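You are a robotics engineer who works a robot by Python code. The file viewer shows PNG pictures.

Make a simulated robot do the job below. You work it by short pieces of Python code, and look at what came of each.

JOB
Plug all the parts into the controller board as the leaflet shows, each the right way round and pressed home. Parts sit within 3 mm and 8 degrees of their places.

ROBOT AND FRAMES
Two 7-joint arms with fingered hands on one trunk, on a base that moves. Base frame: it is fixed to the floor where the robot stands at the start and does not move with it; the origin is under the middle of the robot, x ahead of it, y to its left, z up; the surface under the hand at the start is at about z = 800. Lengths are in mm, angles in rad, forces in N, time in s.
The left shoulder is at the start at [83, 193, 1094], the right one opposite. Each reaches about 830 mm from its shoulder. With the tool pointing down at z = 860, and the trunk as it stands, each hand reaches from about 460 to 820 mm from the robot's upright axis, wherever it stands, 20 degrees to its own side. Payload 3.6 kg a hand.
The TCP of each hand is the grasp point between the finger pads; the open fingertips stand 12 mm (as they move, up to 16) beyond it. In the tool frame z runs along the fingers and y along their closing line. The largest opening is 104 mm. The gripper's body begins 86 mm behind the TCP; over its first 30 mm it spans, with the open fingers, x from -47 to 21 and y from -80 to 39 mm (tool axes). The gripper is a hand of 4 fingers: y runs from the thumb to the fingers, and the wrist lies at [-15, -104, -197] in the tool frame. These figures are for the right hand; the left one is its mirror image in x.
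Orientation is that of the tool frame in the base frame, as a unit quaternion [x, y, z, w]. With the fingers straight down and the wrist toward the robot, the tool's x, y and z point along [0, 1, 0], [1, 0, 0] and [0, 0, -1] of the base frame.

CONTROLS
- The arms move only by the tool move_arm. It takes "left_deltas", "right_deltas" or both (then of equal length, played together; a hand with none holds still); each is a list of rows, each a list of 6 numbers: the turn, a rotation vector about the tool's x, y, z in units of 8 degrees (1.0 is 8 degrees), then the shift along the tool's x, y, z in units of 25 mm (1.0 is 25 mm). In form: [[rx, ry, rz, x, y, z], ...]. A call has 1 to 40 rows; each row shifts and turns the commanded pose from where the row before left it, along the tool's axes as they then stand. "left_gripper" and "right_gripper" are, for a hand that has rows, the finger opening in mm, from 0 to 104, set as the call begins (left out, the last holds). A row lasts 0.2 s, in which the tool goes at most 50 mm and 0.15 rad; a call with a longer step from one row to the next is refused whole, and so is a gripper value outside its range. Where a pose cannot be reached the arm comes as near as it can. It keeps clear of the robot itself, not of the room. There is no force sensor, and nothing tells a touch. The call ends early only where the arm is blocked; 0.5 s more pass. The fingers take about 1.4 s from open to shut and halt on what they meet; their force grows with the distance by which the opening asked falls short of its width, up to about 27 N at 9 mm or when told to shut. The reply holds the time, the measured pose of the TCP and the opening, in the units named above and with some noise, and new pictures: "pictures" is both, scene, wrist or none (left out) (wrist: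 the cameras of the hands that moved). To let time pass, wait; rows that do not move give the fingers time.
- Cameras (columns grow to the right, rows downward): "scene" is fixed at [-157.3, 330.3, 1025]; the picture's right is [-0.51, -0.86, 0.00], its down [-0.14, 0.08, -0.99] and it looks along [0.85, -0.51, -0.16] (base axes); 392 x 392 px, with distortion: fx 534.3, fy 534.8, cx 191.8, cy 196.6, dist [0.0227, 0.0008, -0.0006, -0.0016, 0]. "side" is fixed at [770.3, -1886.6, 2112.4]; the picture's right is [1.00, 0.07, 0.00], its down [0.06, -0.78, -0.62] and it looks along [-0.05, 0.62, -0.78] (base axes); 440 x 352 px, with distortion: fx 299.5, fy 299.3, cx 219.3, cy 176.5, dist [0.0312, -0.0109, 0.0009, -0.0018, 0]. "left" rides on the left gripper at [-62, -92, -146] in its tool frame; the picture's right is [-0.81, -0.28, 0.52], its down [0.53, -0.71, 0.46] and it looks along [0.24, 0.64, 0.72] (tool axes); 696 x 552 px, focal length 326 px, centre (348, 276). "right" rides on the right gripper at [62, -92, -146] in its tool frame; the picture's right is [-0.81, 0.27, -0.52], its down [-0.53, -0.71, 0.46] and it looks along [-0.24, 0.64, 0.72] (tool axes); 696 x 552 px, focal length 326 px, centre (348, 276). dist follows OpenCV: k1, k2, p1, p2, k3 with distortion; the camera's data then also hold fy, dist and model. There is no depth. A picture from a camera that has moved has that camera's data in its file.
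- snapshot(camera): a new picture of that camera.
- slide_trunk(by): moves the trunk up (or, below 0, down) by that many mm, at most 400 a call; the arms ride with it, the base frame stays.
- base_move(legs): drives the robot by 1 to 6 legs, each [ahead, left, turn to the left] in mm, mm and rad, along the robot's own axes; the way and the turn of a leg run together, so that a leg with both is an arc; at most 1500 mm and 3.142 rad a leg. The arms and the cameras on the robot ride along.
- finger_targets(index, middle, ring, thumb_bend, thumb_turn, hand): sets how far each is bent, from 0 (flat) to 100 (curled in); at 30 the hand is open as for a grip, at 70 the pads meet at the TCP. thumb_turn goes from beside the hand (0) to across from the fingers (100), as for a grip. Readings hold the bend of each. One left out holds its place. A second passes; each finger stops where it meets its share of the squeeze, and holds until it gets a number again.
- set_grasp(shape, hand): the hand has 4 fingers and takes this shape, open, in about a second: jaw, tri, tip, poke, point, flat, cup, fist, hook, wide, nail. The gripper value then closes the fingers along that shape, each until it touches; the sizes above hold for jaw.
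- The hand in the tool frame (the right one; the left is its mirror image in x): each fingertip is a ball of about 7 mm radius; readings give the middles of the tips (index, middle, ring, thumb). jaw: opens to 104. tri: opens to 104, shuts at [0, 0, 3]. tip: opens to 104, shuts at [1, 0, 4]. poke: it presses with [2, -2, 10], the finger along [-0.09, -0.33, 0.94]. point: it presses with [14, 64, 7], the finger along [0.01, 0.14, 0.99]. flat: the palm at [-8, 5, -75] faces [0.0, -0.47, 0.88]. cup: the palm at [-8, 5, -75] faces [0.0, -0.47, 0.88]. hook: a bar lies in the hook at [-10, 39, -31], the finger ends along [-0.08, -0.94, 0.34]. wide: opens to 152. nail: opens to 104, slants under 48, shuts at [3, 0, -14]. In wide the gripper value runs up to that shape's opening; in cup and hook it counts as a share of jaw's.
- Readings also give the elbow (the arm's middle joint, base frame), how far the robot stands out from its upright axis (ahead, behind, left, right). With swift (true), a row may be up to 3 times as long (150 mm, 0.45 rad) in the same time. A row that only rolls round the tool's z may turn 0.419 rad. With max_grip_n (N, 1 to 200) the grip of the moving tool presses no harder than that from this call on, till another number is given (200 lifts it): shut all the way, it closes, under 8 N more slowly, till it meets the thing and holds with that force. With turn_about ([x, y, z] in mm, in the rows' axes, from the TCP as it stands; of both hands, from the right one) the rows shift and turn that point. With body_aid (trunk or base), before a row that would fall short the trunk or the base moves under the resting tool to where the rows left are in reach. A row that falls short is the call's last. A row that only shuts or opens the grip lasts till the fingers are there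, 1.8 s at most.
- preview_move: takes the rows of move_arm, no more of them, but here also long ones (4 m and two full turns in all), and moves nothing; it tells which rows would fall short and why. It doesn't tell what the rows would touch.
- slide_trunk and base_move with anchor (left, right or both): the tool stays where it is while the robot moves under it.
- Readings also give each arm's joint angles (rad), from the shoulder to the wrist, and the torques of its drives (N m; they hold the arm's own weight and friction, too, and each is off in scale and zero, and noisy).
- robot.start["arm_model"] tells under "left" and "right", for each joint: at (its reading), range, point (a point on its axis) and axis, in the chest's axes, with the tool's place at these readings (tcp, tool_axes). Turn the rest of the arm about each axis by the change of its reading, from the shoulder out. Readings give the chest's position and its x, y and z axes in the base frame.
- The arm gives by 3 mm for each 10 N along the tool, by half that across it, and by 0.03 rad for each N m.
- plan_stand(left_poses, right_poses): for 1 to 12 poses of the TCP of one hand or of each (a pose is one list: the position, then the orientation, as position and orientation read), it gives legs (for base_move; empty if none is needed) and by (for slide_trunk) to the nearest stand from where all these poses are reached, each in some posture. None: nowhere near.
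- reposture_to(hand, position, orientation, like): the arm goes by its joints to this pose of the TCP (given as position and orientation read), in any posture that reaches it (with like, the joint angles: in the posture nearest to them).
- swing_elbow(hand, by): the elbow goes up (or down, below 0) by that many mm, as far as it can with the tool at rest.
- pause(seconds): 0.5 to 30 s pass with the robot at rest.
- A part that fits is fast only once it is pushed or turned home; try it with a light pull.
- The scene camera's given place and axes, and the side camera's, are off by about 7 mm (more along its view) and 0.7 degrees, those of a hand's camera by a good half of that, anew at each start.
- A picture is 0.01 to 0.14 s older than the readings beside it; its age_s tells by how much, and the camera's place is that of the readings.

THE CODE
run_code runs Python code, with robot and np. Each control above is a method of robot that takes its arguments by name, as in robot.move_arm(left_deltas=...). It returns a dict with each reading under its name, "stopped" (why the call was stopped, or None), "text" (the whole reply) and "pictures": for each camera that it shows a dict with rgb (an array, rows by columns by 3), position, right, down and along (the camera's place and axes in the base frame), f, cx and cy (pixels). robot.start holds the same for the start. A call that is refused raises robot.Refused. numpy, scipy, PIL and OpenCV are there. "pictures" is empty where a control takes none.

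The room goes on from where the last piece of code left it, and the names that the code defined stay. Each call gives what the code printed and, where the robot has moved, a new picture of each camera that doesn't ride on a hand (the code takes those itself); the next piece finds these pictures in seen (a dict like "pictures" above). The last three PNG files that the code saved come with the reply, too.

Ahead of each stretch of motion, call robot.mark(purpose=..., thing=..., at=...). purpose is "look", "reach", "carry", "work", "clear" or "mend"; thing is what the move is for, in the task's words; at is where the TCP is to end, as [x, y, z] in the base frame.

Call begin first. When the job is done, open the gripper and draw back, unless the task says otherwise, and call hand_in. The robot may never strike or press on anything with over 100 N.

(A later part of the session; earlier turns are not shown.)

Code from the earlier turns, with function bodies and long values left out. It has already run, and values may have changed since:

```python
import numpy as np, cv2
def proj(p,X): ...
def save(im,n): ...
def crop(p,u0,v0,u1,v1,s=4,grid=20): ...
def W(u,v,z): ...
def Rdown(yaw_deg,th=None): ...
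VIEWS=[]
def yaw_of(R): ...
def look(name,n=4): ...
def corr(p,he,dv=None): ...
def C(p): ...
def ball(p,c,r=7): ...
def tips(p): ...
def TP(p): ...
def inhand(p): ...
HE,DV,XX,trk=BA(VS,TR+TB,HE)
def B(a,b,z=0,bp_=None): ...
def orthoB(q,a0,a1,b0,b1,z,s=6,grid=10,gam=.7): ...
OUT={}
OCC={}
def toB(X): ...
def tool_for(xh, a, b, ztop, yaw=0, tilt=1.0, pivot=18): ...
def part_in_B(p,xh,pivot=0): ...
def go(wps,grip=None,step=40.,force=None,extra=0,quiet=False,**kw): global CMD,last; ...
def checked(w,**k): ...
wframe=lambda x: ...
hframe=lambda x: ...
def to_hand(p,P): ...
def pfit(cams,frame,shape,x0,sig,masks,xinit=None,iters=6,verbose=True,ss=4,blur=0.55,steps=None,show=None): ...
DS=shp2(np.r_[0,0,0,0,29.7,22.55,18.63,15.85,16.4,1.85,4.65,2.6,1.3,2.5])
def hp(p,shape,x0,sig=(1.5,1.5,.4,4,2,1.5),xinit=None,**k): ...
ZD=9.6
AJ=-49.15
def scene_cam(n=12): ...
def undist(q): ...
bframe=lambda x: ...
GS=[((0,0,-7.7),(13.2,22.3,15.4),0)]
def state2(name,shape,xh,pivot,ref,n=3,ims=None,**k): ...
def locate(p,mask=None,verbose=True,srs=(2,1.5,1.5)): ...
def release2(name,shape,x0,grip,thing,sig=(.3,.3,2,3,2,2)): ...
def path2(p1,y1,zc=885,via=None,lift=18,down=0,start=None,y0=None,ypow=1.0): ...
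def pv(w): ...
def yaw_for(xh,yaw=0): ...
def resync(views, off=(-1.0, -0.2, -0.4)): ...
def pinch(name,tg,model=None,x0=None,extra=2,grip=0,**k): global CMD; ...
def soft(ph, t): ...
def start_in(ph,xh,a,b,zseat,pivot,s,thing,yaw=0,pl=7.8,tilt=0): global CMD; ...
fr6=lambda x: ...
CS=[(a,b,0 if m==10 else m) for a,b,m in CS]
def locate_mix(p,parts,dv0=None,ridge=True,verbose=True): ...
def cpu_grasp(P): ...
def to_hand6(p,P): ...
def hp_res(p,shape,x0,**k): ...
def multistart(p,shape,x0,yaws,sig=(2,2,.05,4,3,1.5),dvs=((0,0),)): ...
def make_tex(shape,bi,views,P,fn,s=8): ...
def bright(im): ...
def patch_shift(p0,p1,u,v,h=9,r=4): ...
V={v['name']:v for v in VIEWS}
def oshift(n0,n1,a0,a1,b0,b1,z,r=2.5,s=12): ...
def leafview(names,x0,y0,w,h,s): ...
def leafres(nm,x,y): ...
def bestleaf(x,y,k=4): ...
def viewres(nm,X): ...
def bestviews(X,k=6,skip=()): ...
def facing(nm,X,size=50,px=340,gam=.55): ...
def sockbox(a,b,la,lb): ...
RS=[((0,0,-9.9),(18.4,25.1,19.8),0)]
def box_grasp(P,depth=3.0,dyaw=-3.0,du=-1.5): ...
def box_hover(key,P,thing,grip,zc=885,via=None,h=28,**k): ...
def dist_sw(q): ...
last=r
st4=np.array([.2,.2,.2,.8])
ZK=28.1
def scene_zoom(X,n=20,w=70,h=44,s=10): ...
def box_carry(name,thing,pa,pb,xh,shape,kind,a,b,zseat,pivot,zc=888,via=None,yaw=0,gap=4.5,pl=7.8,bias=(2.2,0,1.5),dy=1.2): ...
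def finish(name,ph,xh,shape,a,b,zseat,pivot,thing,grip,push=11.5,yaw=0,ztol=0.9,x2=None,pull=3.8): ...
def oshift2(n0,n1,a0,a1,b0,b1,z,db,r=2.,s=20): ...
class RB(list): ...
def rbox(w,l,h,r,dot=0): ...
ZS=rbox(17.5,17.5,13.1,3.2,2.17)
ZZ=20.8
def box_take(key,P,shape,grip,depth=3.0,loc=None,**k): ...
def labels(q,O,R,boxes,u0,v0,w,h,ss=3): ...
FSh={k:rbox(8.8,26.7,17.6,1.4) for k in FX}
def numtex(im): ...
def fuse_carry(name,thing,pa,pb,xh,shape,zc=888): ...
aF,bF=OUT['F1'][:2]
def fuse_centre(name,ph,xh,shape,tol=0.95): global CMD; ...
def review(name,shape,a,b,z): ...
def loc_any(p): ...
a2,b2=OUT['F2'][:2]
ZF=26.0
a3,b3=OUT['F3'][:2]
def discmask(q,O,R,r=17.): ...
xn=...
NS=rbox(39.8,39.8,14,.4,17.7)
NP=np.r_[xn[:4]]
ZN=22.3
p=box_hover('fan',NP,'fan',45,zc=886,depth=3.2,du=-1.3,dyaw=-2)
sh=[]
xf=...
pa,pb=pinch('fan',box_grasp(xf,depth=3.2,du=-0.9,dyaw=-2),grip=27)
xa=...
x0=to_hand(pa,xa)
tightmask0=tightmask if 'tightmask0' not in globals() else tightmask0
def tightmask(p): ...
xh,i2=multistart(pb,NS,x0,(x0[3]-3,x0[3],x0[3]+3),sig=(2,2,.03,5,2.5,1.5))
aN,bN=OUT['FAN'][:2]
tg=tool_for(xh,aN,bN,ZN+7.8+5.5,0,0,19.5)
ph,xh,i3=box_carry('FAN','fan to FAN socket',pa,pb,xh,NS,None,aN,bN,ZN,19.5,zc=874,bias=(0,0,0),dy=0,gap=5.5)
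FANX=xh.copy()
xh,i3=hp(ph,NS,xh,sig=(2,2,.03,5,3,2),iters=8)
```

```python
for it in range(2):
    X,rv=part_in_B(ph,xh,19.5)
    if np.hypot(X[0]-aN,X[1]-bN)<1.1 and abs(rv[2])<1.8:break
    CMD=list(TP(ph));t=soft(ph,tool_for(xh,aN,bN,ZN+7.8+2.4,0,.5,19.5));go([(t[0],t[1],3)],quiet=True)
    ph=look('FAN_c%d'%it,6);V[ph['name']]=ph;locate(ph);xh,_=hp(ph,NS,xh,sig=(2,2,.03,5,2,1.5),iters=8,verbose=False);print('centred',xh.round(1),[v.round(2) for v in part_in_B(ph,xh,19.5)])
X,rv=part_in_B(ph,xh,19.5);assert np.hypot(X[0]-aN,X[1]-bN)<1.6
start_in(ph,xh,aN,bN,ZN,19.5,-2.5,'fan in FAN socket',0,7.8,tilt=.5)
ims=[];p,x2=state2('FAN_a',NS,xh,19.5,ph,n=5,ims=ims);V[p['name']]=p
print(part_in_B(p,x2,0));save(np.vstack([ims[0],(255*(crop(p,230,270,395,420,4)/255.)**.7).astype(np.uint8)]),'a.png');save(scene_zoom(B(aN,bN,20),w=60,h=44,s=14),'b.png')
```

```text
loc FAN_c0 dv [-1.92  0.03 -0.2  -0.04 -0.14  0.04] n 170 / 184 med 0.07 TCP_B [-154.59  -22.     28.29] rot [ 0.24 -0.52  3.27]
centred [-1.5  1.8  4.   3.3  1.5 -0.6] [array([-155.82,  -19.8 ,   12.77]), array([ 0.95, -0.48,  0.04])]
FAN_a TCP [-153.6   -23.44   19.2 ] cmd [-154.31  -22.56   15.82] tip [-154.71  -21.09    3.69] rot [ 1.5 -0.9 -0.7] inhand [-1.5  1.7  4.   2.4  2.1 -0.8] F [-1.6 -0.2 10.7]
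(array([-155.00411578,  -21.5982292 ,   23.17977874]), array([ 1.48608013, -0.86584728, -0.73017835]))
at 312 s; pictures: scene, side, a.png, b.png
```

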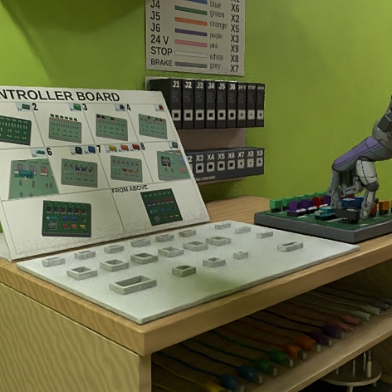

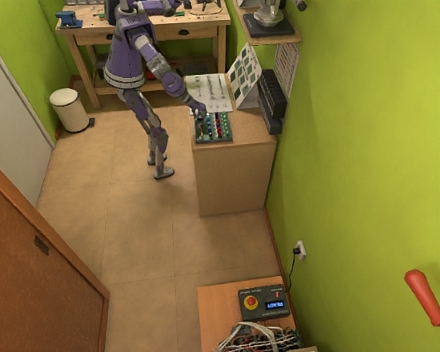

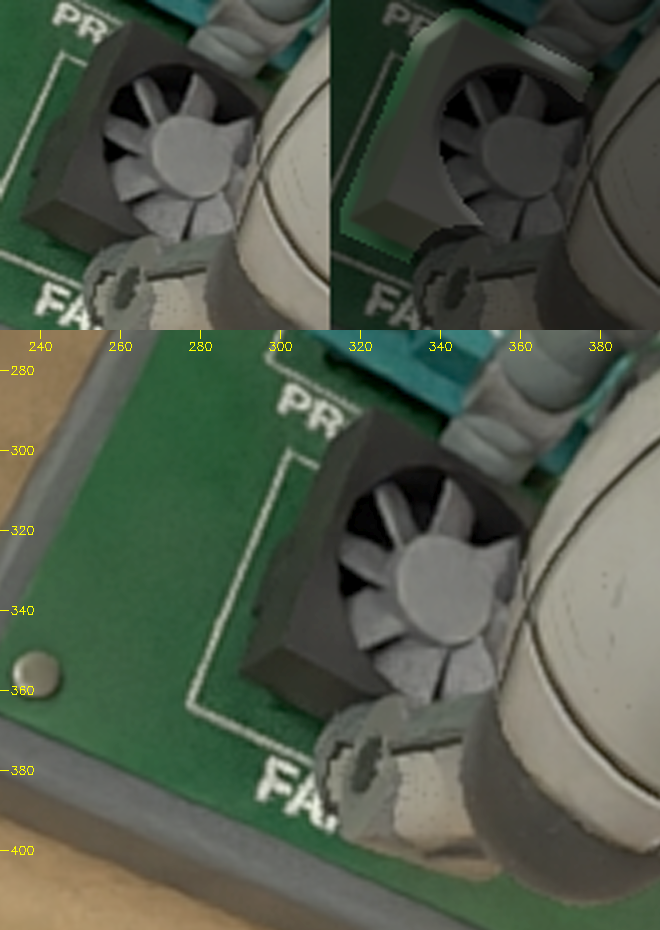

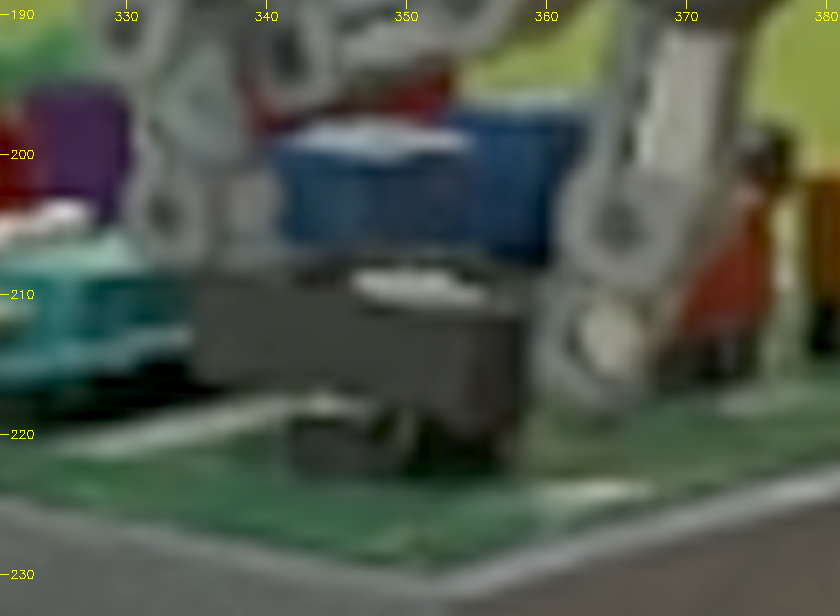

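```python
t=tool_for(xh,aN,bN,ZN-11.5,0,.5,19.5)
go([(np.r_[CMD[0][:2]+W(-.4,0,0)[:2],t[0][2]],CMD[1],2.7)],quiet=True)
ims=[];p,x3=state2('FAN_home',NS,x2,19.5,ph,n=5,ims=ims);V[p['name']]=p
print(part_in_B(p,x3,0));save(scene_zoom(B(aN,bN,20),w=60,h=44,s=14),'b.png')
assert part_in_B(p,x3,0)[0][2]<ZN+.6,'not home'
tph=TP(p)[0]
robot.mark(purpose='work',thing='light pull on fan',at=tph.tolist())
go([(np.r_[(CMD[0][:2]+tph[:2])/2,tph[2]+4.0],CMD[1],7)],quiet=True)
p,x4=state2('FAN_pull',NS,x3,19.5,ph,n=5,ims=ims);V[p['name']]=p
o=oshift('FAN_home','FAN_pull',aN-10,aN+14,bN-3,bN+17,ZN,s=16);print('moved in pull',o)
assert abs(float(o.split()[1]))<.4 and abs(float(o.split()[3]))<.4,'came up'
p,x,im=release2('FAN',NS,[aN,bN,ZN,0,0,0],45,'fan');V[p['name']]=p
print(oshift('FAN_home','FAN_rel',aN-10,aN+14,bN-3,bN+17,ZN,s=16))
review('FAN',NS,aN,bN,ZN)
save(np.vstack(ims+[im]),'a.png');save(scene_zoom(B(aN,bN,20),w=60,h=44,s=14),'c.png')
```

```text
FAN_home TCP [-153.22  -21.53   15.88] cmd [-154.71  -22.57    6.82] tip [-153.27  -20.77    0.38] rot [ 1.4 -1.9  0.4] inhand [-0.7  0.2  4.   3.2  2.  -1.7] F [-2.9  2.1 25.2]
(array([-153.92931533,  -21.24602369,   19.86485596]), array([ 1.40154107, -1.93444634,  0.35766562]))
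FAN_pull TCP [-153.53  -21.41   18.19] cmd [-153.97  -22.05   19.88] tip [-155.15  -20.63    2.69] rot [ 0.  -0.3 -1. ] inhand [-1.8  0.7  4.   1.9  0.4 -0.5] F [ 0.8  1.6 -1.6]
moved in pull da 0.19 db -0.00 cc 0.98
pfit [-155.46  -20.52   22.29   -0.86   -0.04    0.12] sd [0.11 0.08 0.21 0.26 0.43 0.25] res [3.6] it 5
da 0.12 db -0.00 cc 0.98
FAN_a TCPz 19.2 pfit [-155.6   -21.16   24.27   -0.9     1.03   -0.18] sd [0.16 0.1  0.25 0.25 0.46 0.35] res [3.1] it 5
FAN_home TCPz 15.9 pfit [-155.5   -20.59   22.51   -0.71   -0.2    -0.35] sd [0.16 0.1  0.24 0.22 0.43 0.29] res [3.1] it 3
FAN_pull TCPz 18.2 pfit [-155.28  -20.58   22.32   -0.84   -0.01   -0.23] sd [0.15 0.1  0.25 0.23 0.46 0.33] res [3.3] it 5
FAN_rel TCPz 18.9 pfit [-155.46  -20.52   22.29   -0.86   -0.04    0.12] sd [0.11 0.08 0.21 0.26 0.43 0.25] res [3.6] it 5
at 315 s; pictures: scene, side, b.png, a.png, c.png
```

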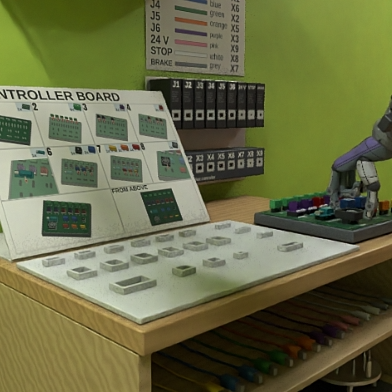

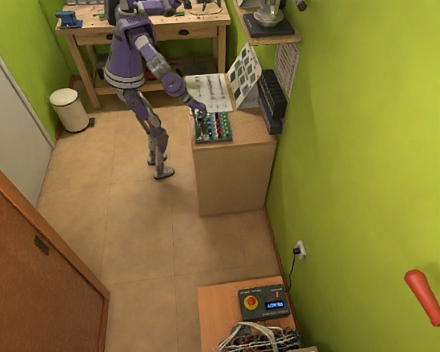

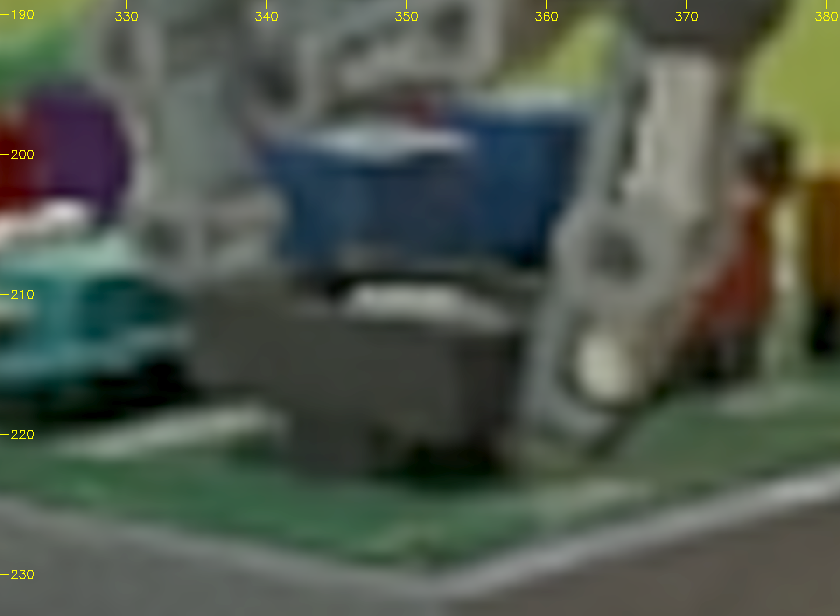

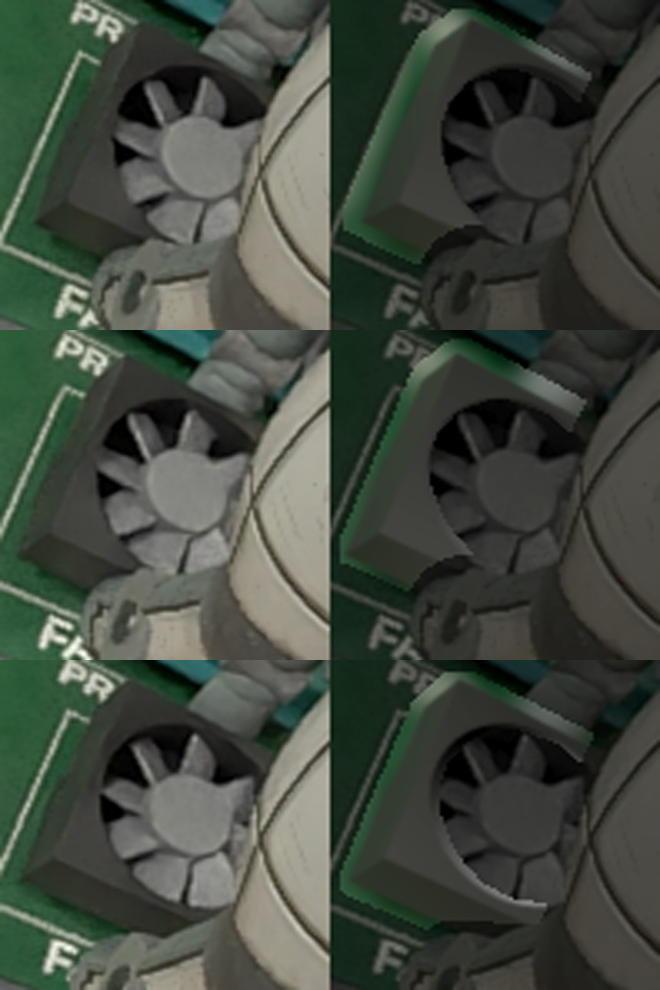

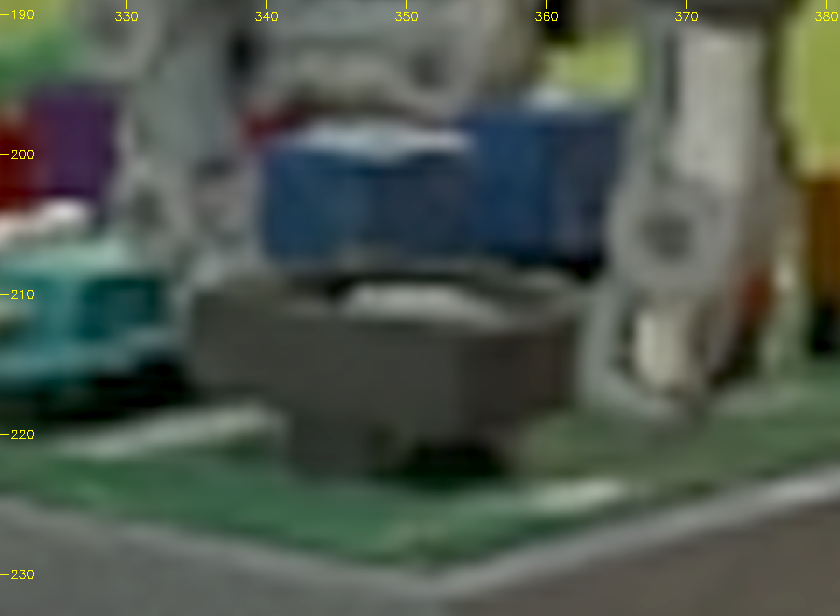

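```python
FANX=None
OCC['FANb']=[aN,bN,39.8,39.8,7,22.4]
resync([V['FAN_rel']])
p1=B(-120,-205,135)
robot.mark(purpose='clear',thing='controller board',at=p1.tolist())
w=[(CMD[0]+[0,0,20],CMD[1],18)]
p0=CMD[0]+[0,0,20];y0=yaw_of(CMD[1]);c1=np.r_[p0[:2],p1[2]-15]
for t in (.1,.25,.42,.6,.76,.89,.97,1):
    w.append(((1-t)**2*p0+2*t*(1-t)*c1+t*t*p1,Rdown(y0+(-1.3-y0)*t),50))
print(np.array([toB(a_[0]) for a_ in w]).round().tolist())
checked(w)
p=look('final',10);V['final']=p;locate(p)
save(cv2.resize((255*(p['rgb']/255.)**.8).astype(np.uint8),None,fx=1.6,fy=1.6,interpolation=cv2.INTER_CUBIC),'a.png')
save(orthoB(C(p),-200,30,-220,40,18,s=4.5,grid=0),'b.png')
```

```text
[[-154.0, -23.0, 39.0], [-154.0, -24.0, 54.0], [-152.0, -34.0, 75.0], [-148.0, -55.0, 95.0], [-142.0, -88.0, 112.0], [-134.0, -128.0, 124.0], [-127.0, -167.0, 131.0], [-122.0, -194.0, 134.0], [-120.0, -205.0, 135.0]]
t 317.3 T [ 456.  -693.4  960.7] yaw -1.7 m-c [ 1.5 -0.7 -0. ] w 45.7 elbow [ 160. -645. 1367.] stopped None
loc final dv [-0.8  -0.68 -0.85 -0.09 -0.11  0.01] n 405 / 518 med 0.11 TCP_B [-120.16 -205.55  135.27] rot [0.04 0.16 0.33]
at 317 s; pictures: scene, side, a.png, b.png
```

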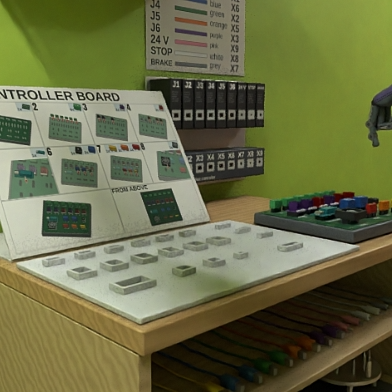

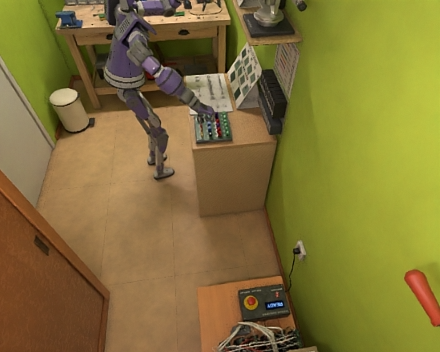

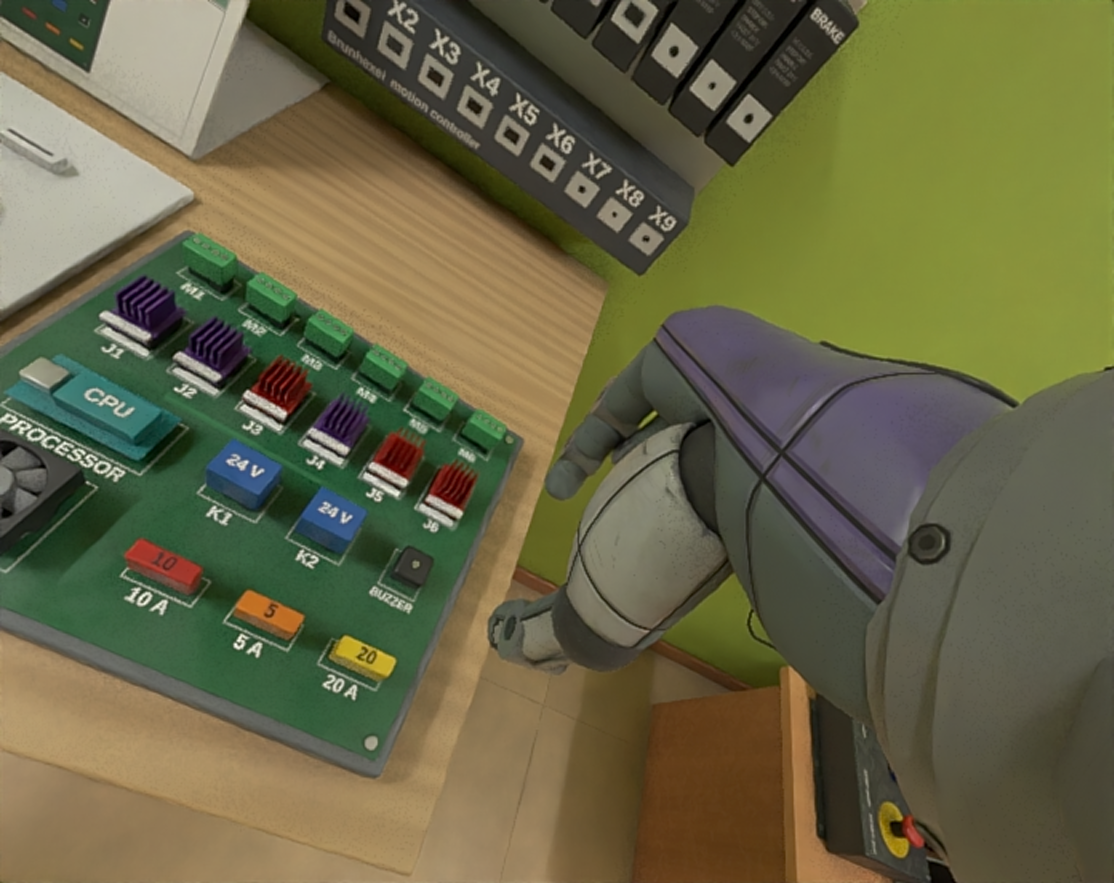

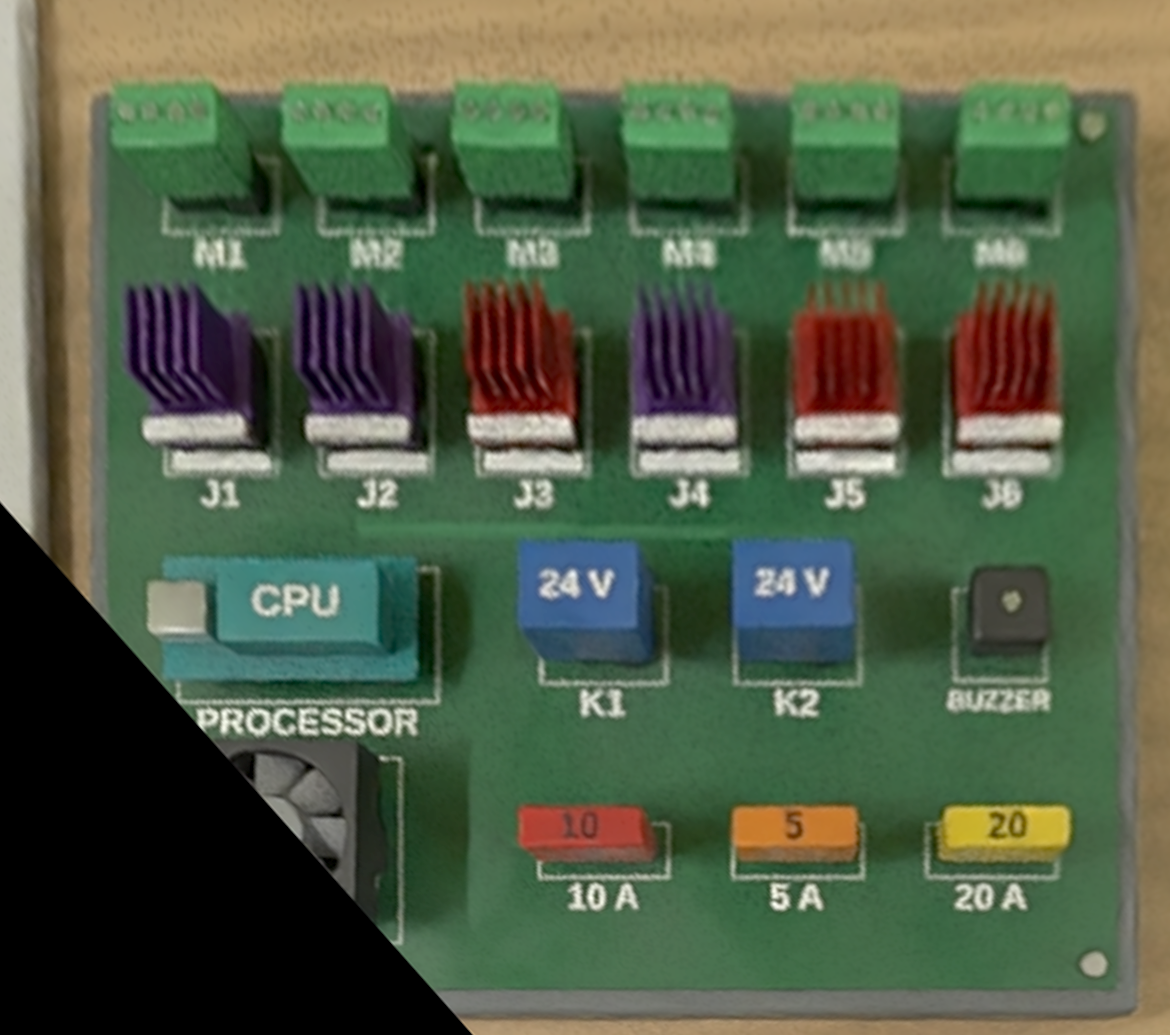

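```python
V.update({v['name']:v for v in VIEWS})
pf=V['final']
items=[('M%d'%k,GS,0,OUT['M%d'%k][1],23.6) for k in range(1,7)]+[('J%d'%k,DS,AJ,OUT['J%d'%k][1],ZD) for k in range(1,7)]
items+=[('cpu',CS,*OUT['PROC'][:2],ZD),('K1',RS,*OUT['K1'][:2],ZK),('K2',RS,*OUT['K2'][:2],ZK),('BUZ',ZS,*OUT['BUZ'][:2],ZZ),('F1',FSh['Fr'],aF,bF,ZF),('F2',FSh['Fo'],a2,b2,ZF),('F3',FSh['Fy'],a3,b3,ZF)]
for nm,shp,a,b,z in items:
    pr=V.get(nm+'_rel',V.get(nm+'_open'));vs=[pf,pr]
    x=pfit([C(v) for v in vs],bframe,lambda x:shp,[a,b,z,0,0,0],(1,1,2,3,2,2),[tightmask(v) for v in vs],verbose=False)
    print('%-4s off %s  top %.1f (%.1f)  angles %s'%(nm,(x[:2]-[a,b]).round(1),x[2],z,x[3:].round(1)))
ims=[]
for (x0,y0,w,h) in [(170,36,46,24),(55,218,115,82),(268,226,90,76)]:
    b=bestleaf(x0+w/2,y0+h/2,2);im=leafview([b[0]],x0,y0,w,h,min(700/w,480/h));c=np.zeros((490,710,3),np.uint8);c[:im.shape[0],:im.shape[1]]=im;ims.append(c)
c=np.zeros((490,710,3),np.uint8);im=(255*(crop(pf,100,130,330,300,2.85,grid=0)/255.)**.7).astype(np.uint8);c[:im.shape[0],:im.shape[1]]=im
save(np.vstack([np.hstack([ims[0],c]),np.hstack(ims[1:])]),'a.png')
save(scene_zoom(B(-80,-90,15),n=30,w=150,h=70,s=8),'b.png')
```

```text
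M1   off [0.2 0.3]  top 23.5 (23.6)  angles [ 1.6 -0.2 -0.5]
M2   off [0.3 0.1]  top 23.4 (23.6)  angles [-0.8 -0.2  0.1]
M3   off [0.7 0. ]  top 23.0 (23.6)  angles [-0.8 -0.3  0.2]
M4   off [-0.1  0.1]  top 23.4 (23.6)  angles [-1.5 -0.5 -1.5]
M5   off [ 0.2 -0. ]  top 23.4 (23.6)  angles [-1.2 -0.4  0.2]
M6   off [ 0.5 -0. ]  top 22.9 (23.6)  angles [-1.  -0.7 -0.4]
J1   off [-0.2  0.1]  top 9.7 (9.6)  angles [ 1.5  0.4 -0.1]
J2   off [ 0. -0.]  top 9.7 (9.6)  angles [ 0.  -0.1 -0.1]
J3   off [ 0. -0.]  top 9.9 (9.6)  angles [ 0.3 -0.3  0.1]
J4   off [-0.4  0.1]  top 10.1 (9.6)  angles [1.2 0.7 0.1]
J5   off [ 0.1 -0.2]  top 9.8 (9.6)  angles [ 1.3 -0.2 -0.6]
J6   off [ 0.2 -0.3]  top 9.3 (9.6)  angles [ 1.7 -0.2 -0.8]
cpu  off [ 0.4 -0.1]  top 9.9 (9.6)  angles [-0.1 -0.6 -1.5]
K1   off [-0.2  0.3]  top 28.4 (28.1)  angles [-0.5 -0.2 -1.2]
K2   off [-0.1  0.3]  top 28.9 (28.1)  angles [0.1 0.2 0.3]
BUZ  off [0.2 0.1]  top 20.3 (20.8)  angles [ 0.8 -0.1  1.5]
F1   off [-0.2  0. ]  top 26.1 (26.0)  angles [ 0.4  0.1 -0.6]
F2   off [-0.2 -0.2]  top 26.3 (26.0)  angles [ 0.6  0.8 -0.4]
F3   off [-0.3 -0.2]  top 26.2 (26.0)  angles [ 0.7  0.5 -0.4]
193.0 48.0 [(np.float64(0.96), 'R1'), (np.float64(0.79), 'R2')]
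112.5 259.0 [(np.float64(2.77), 'pA_open'), (np.float64(2.34), 'pA_hover')]
313.0 264.0 [(np.float64(1.91), 'M2_hover'), (np.float64(1.79), 'M1_in4')]
at 317 s; pictures: a.png, b.png
```

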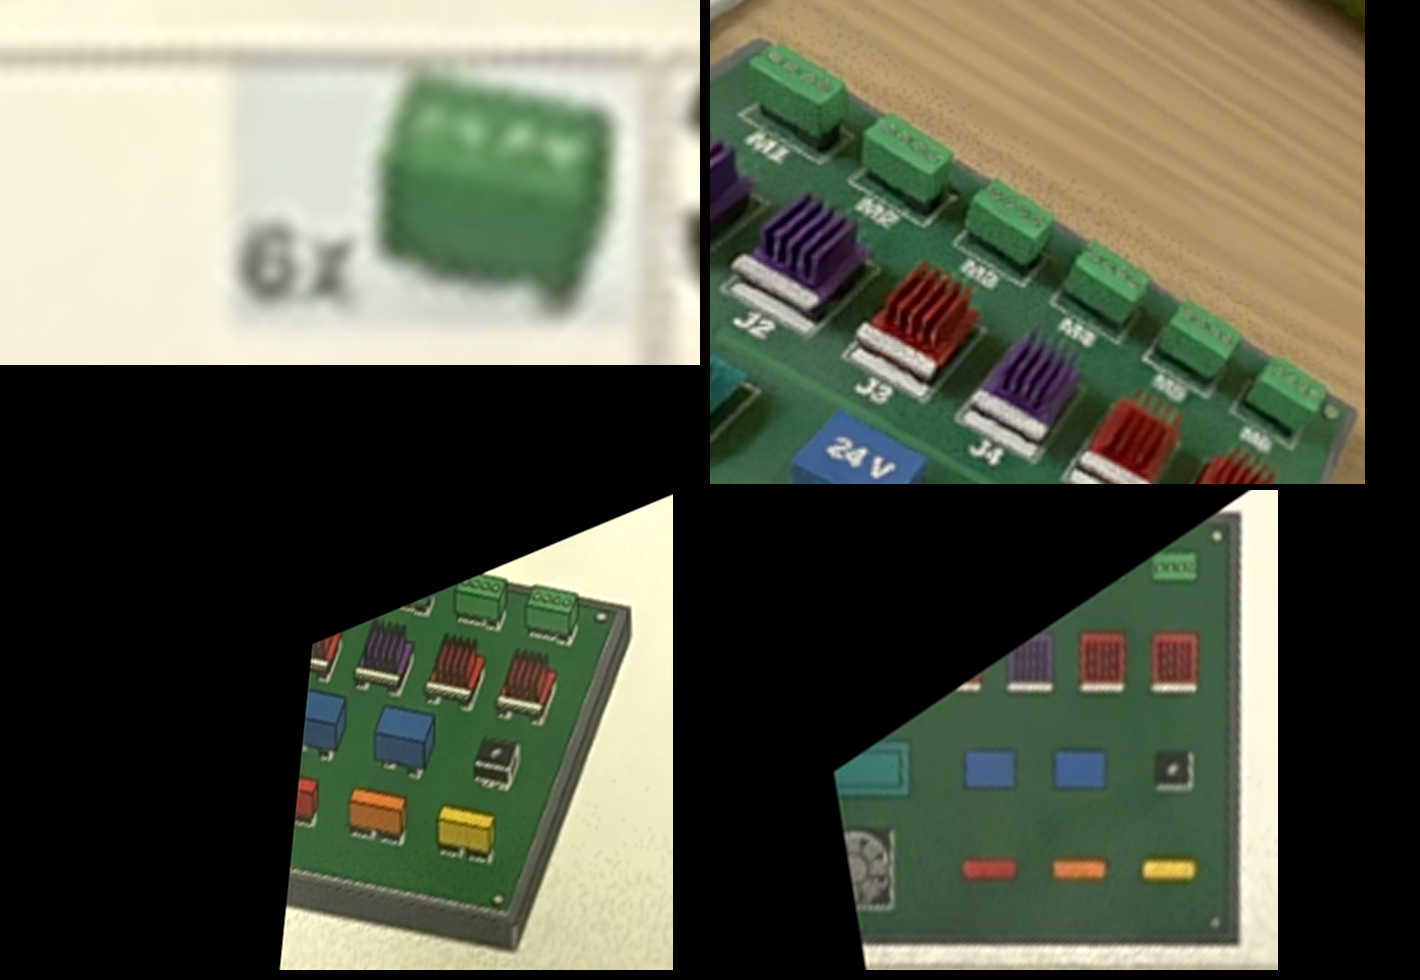

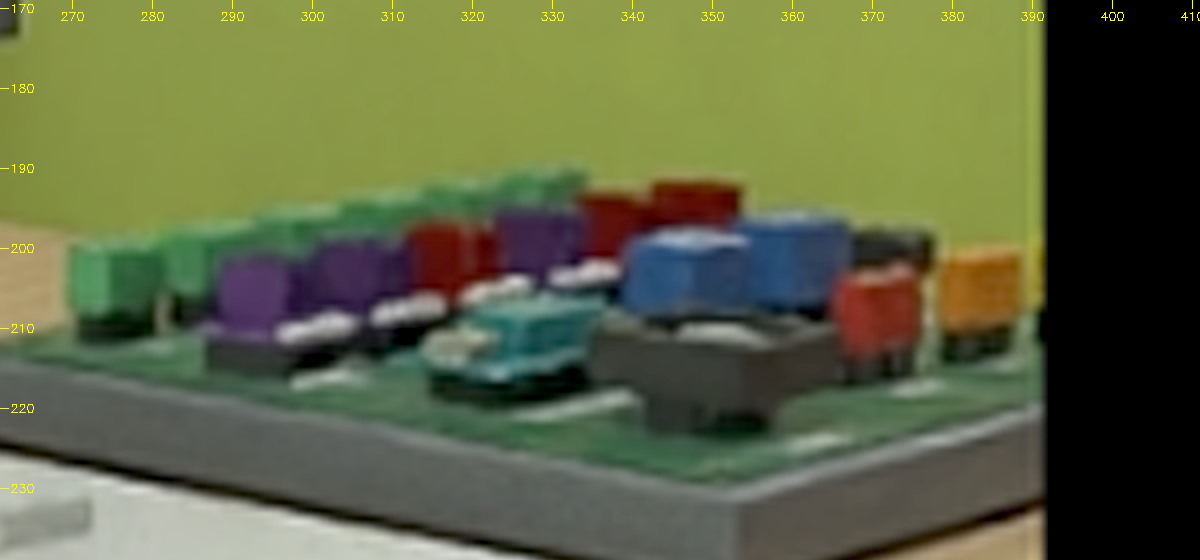

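```python
def idxmask(p):
    m=tightmask(p).copy();q=corr(p,HE);ti,tt=tips(p);b=proj(q,ball(q,ti,9.5))
    cv2.fillPoly(m,[cv2.convexHull(np.vstack([b,[[350,265],[405,215],[400,300]]]).astype(np.float32)).astype(np.int32)],1);return m
pairs=[('K1_rel','K2_rel'),('K2_rel','BUZ_rel'),('K2_hover','BUZ_hover'),('F1_rel','F2_rel'),('F2_rel','F3_rel'),('F2_hover','F3_hover'),('final','final')]
a1,b1=OUT['K1'][:2];aK,bK=OUT['K2'][:2]
for i,b_ in enumerate((b1,bK)):
    vs=[V[p_[i]] for p_ in pairs]
    pfit([C(v) for v in vs],bframe,lambda x:RS,[aK,b_,ZK,0,0,0],(1,1,2,3,2,2),[idxmask(v) for v in vs])
def loc_on(n,a0,a1_,b0,b1_,z,ref):
    return oshift(ref,n,a0,a1_,b0,b1_,z,s=16)
for nm,b_,vs in (('K1',b1,['K1_rel','K2_rel','BUZ_rel','F2_rel','F3_rel','final','FAN_rel']),('K2',bK,['K2_rel','BUZ_rel','F3_rel','final','F1_rel'])):
    A_=[];y=[]
    for n in vs:
        q=C(V[n]);c=proj(q,B(aK,b_+4,28))
        if not(15<c[0]<680 and 15<c[1]<540) or idxmask(V[n])[int(c[1]),int(c[0])]:continue
        o=oshift2('K2_rel',n,a1-4.5,a1+4.5,b1-1,b1+9,28.2,b_-b1).split();cp=toB(q['position'])-[aK,b_+4,28.2];sl=-cp[:2]/cp[2]
        print(nm,n,o,sl.round(2))
        if float(o[5])>.9:A_+=[[1,0,sl[0]],[0,1,sl[1]]];y+=[float(o[1]),float(o[3])]
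    s_=np.linalg.lstsq(np.array(A_),np.array(y),rcond=None)[0];print(nm,'da,db,dz',s_.round(2),'res',(np.array(A_)@s_-y).round(2))
qs=undist(scene_cam(60));save((255*(crop(qs,335,190,380,215,24,grid=5)/255.)**.7).astype(np.uint8),'b.png')
```

```text
pfit [-104.35  -90.52   28.35   -0.08    0.41   -1.44] sd [0.02 0.01 0.03 0.1  0.13 0.12] res [4.8 4.1 4.8 5.8 4.8 4.4 5.7] it 4
pfit [-104.03 -136.59   28.47    0.73    0.76    0.05] sd [0.02 0.01 0.03 0.09 0.1  0.11] res [4.9 4.7 4.4 5.  4.4 3.9 5.4] it 5
K1 K1_rel ['da', '-0.00', 'db', '-0.00', 'cc', '0.97'] [ 0.61 -0.39]
K1 K2_rel ['da', '-0.00', 'db', '-0.00', 'cc', '1.00'] [ 0.6  -0.09]
K1 BUZ_rel ['da', '-0.00', 'db', '0.10', 'cc', '0.98'] [0.65 0.25]
K1 F2_rel ['da', '0.10', 'db', '0.05', 'cc', '0.95'] [ 0.94 -0.19]
K1 F3_rel ['da', '0.05', 'db', '0.20', 'cc', '0.96'] [0.98 0.16]
K1 final ['da', '-0.15', 'db', '0.25', 'cc', '0.93'] [0.42 0.23]
K1 da,db,dz [-0.23  0.1   0.33] res [-0.03 -0.03 -0.03  0.07 -0.02  0.08 -0.02 -0.01  0.04 -0.05  0.06 -0.07]
K2 K2_rel ['da', '0.35', 'db', '-0.25', 'cc', '0.97'] [ 0.6  -0.39]
K2 BUZ_rel ['da', '0.30', 'db', '-0.10', 'cc', '0.98'] [ 0.65 -0.07]
K2 F3_rel ['da', '0.40', 'db', '-0.05', 'cc', '0.95'] [ 0.98 -0.16]
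K2 final ['da', '0.10', 'db', '-0.00', 'cc', '0.92'] [0.42 0.05]
K2 da,db,dz [-0.04 -0.03  0.5 ] res [-0.1   0.03 -0.02  0.04  0.04 -0.06  0.07 -0.  ]
at 317 s; pictures: b.png
```

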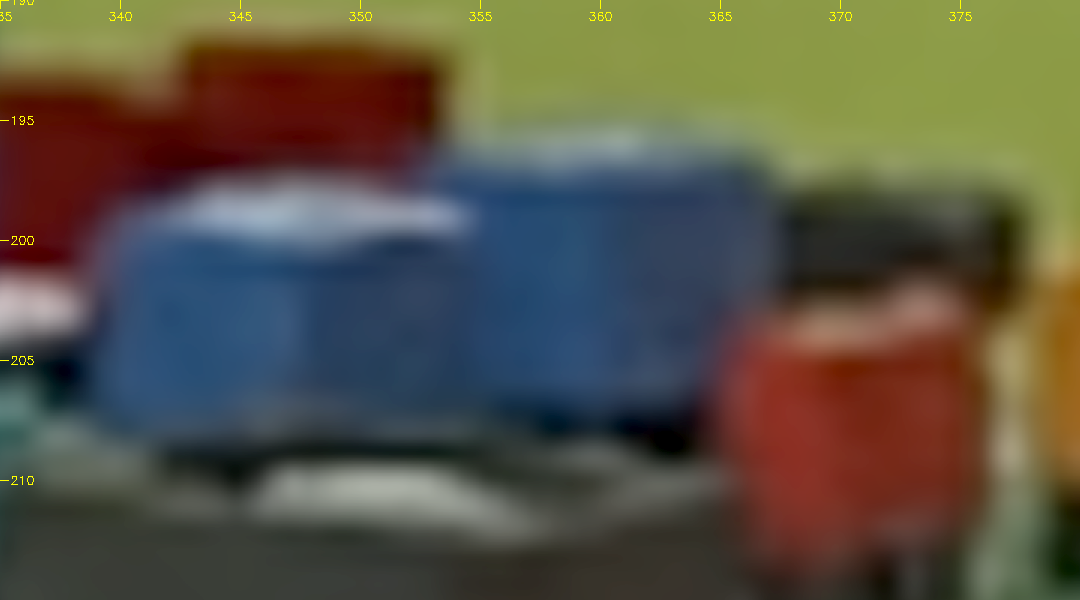

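Request:
hand_in()

```text
Handed in.
```

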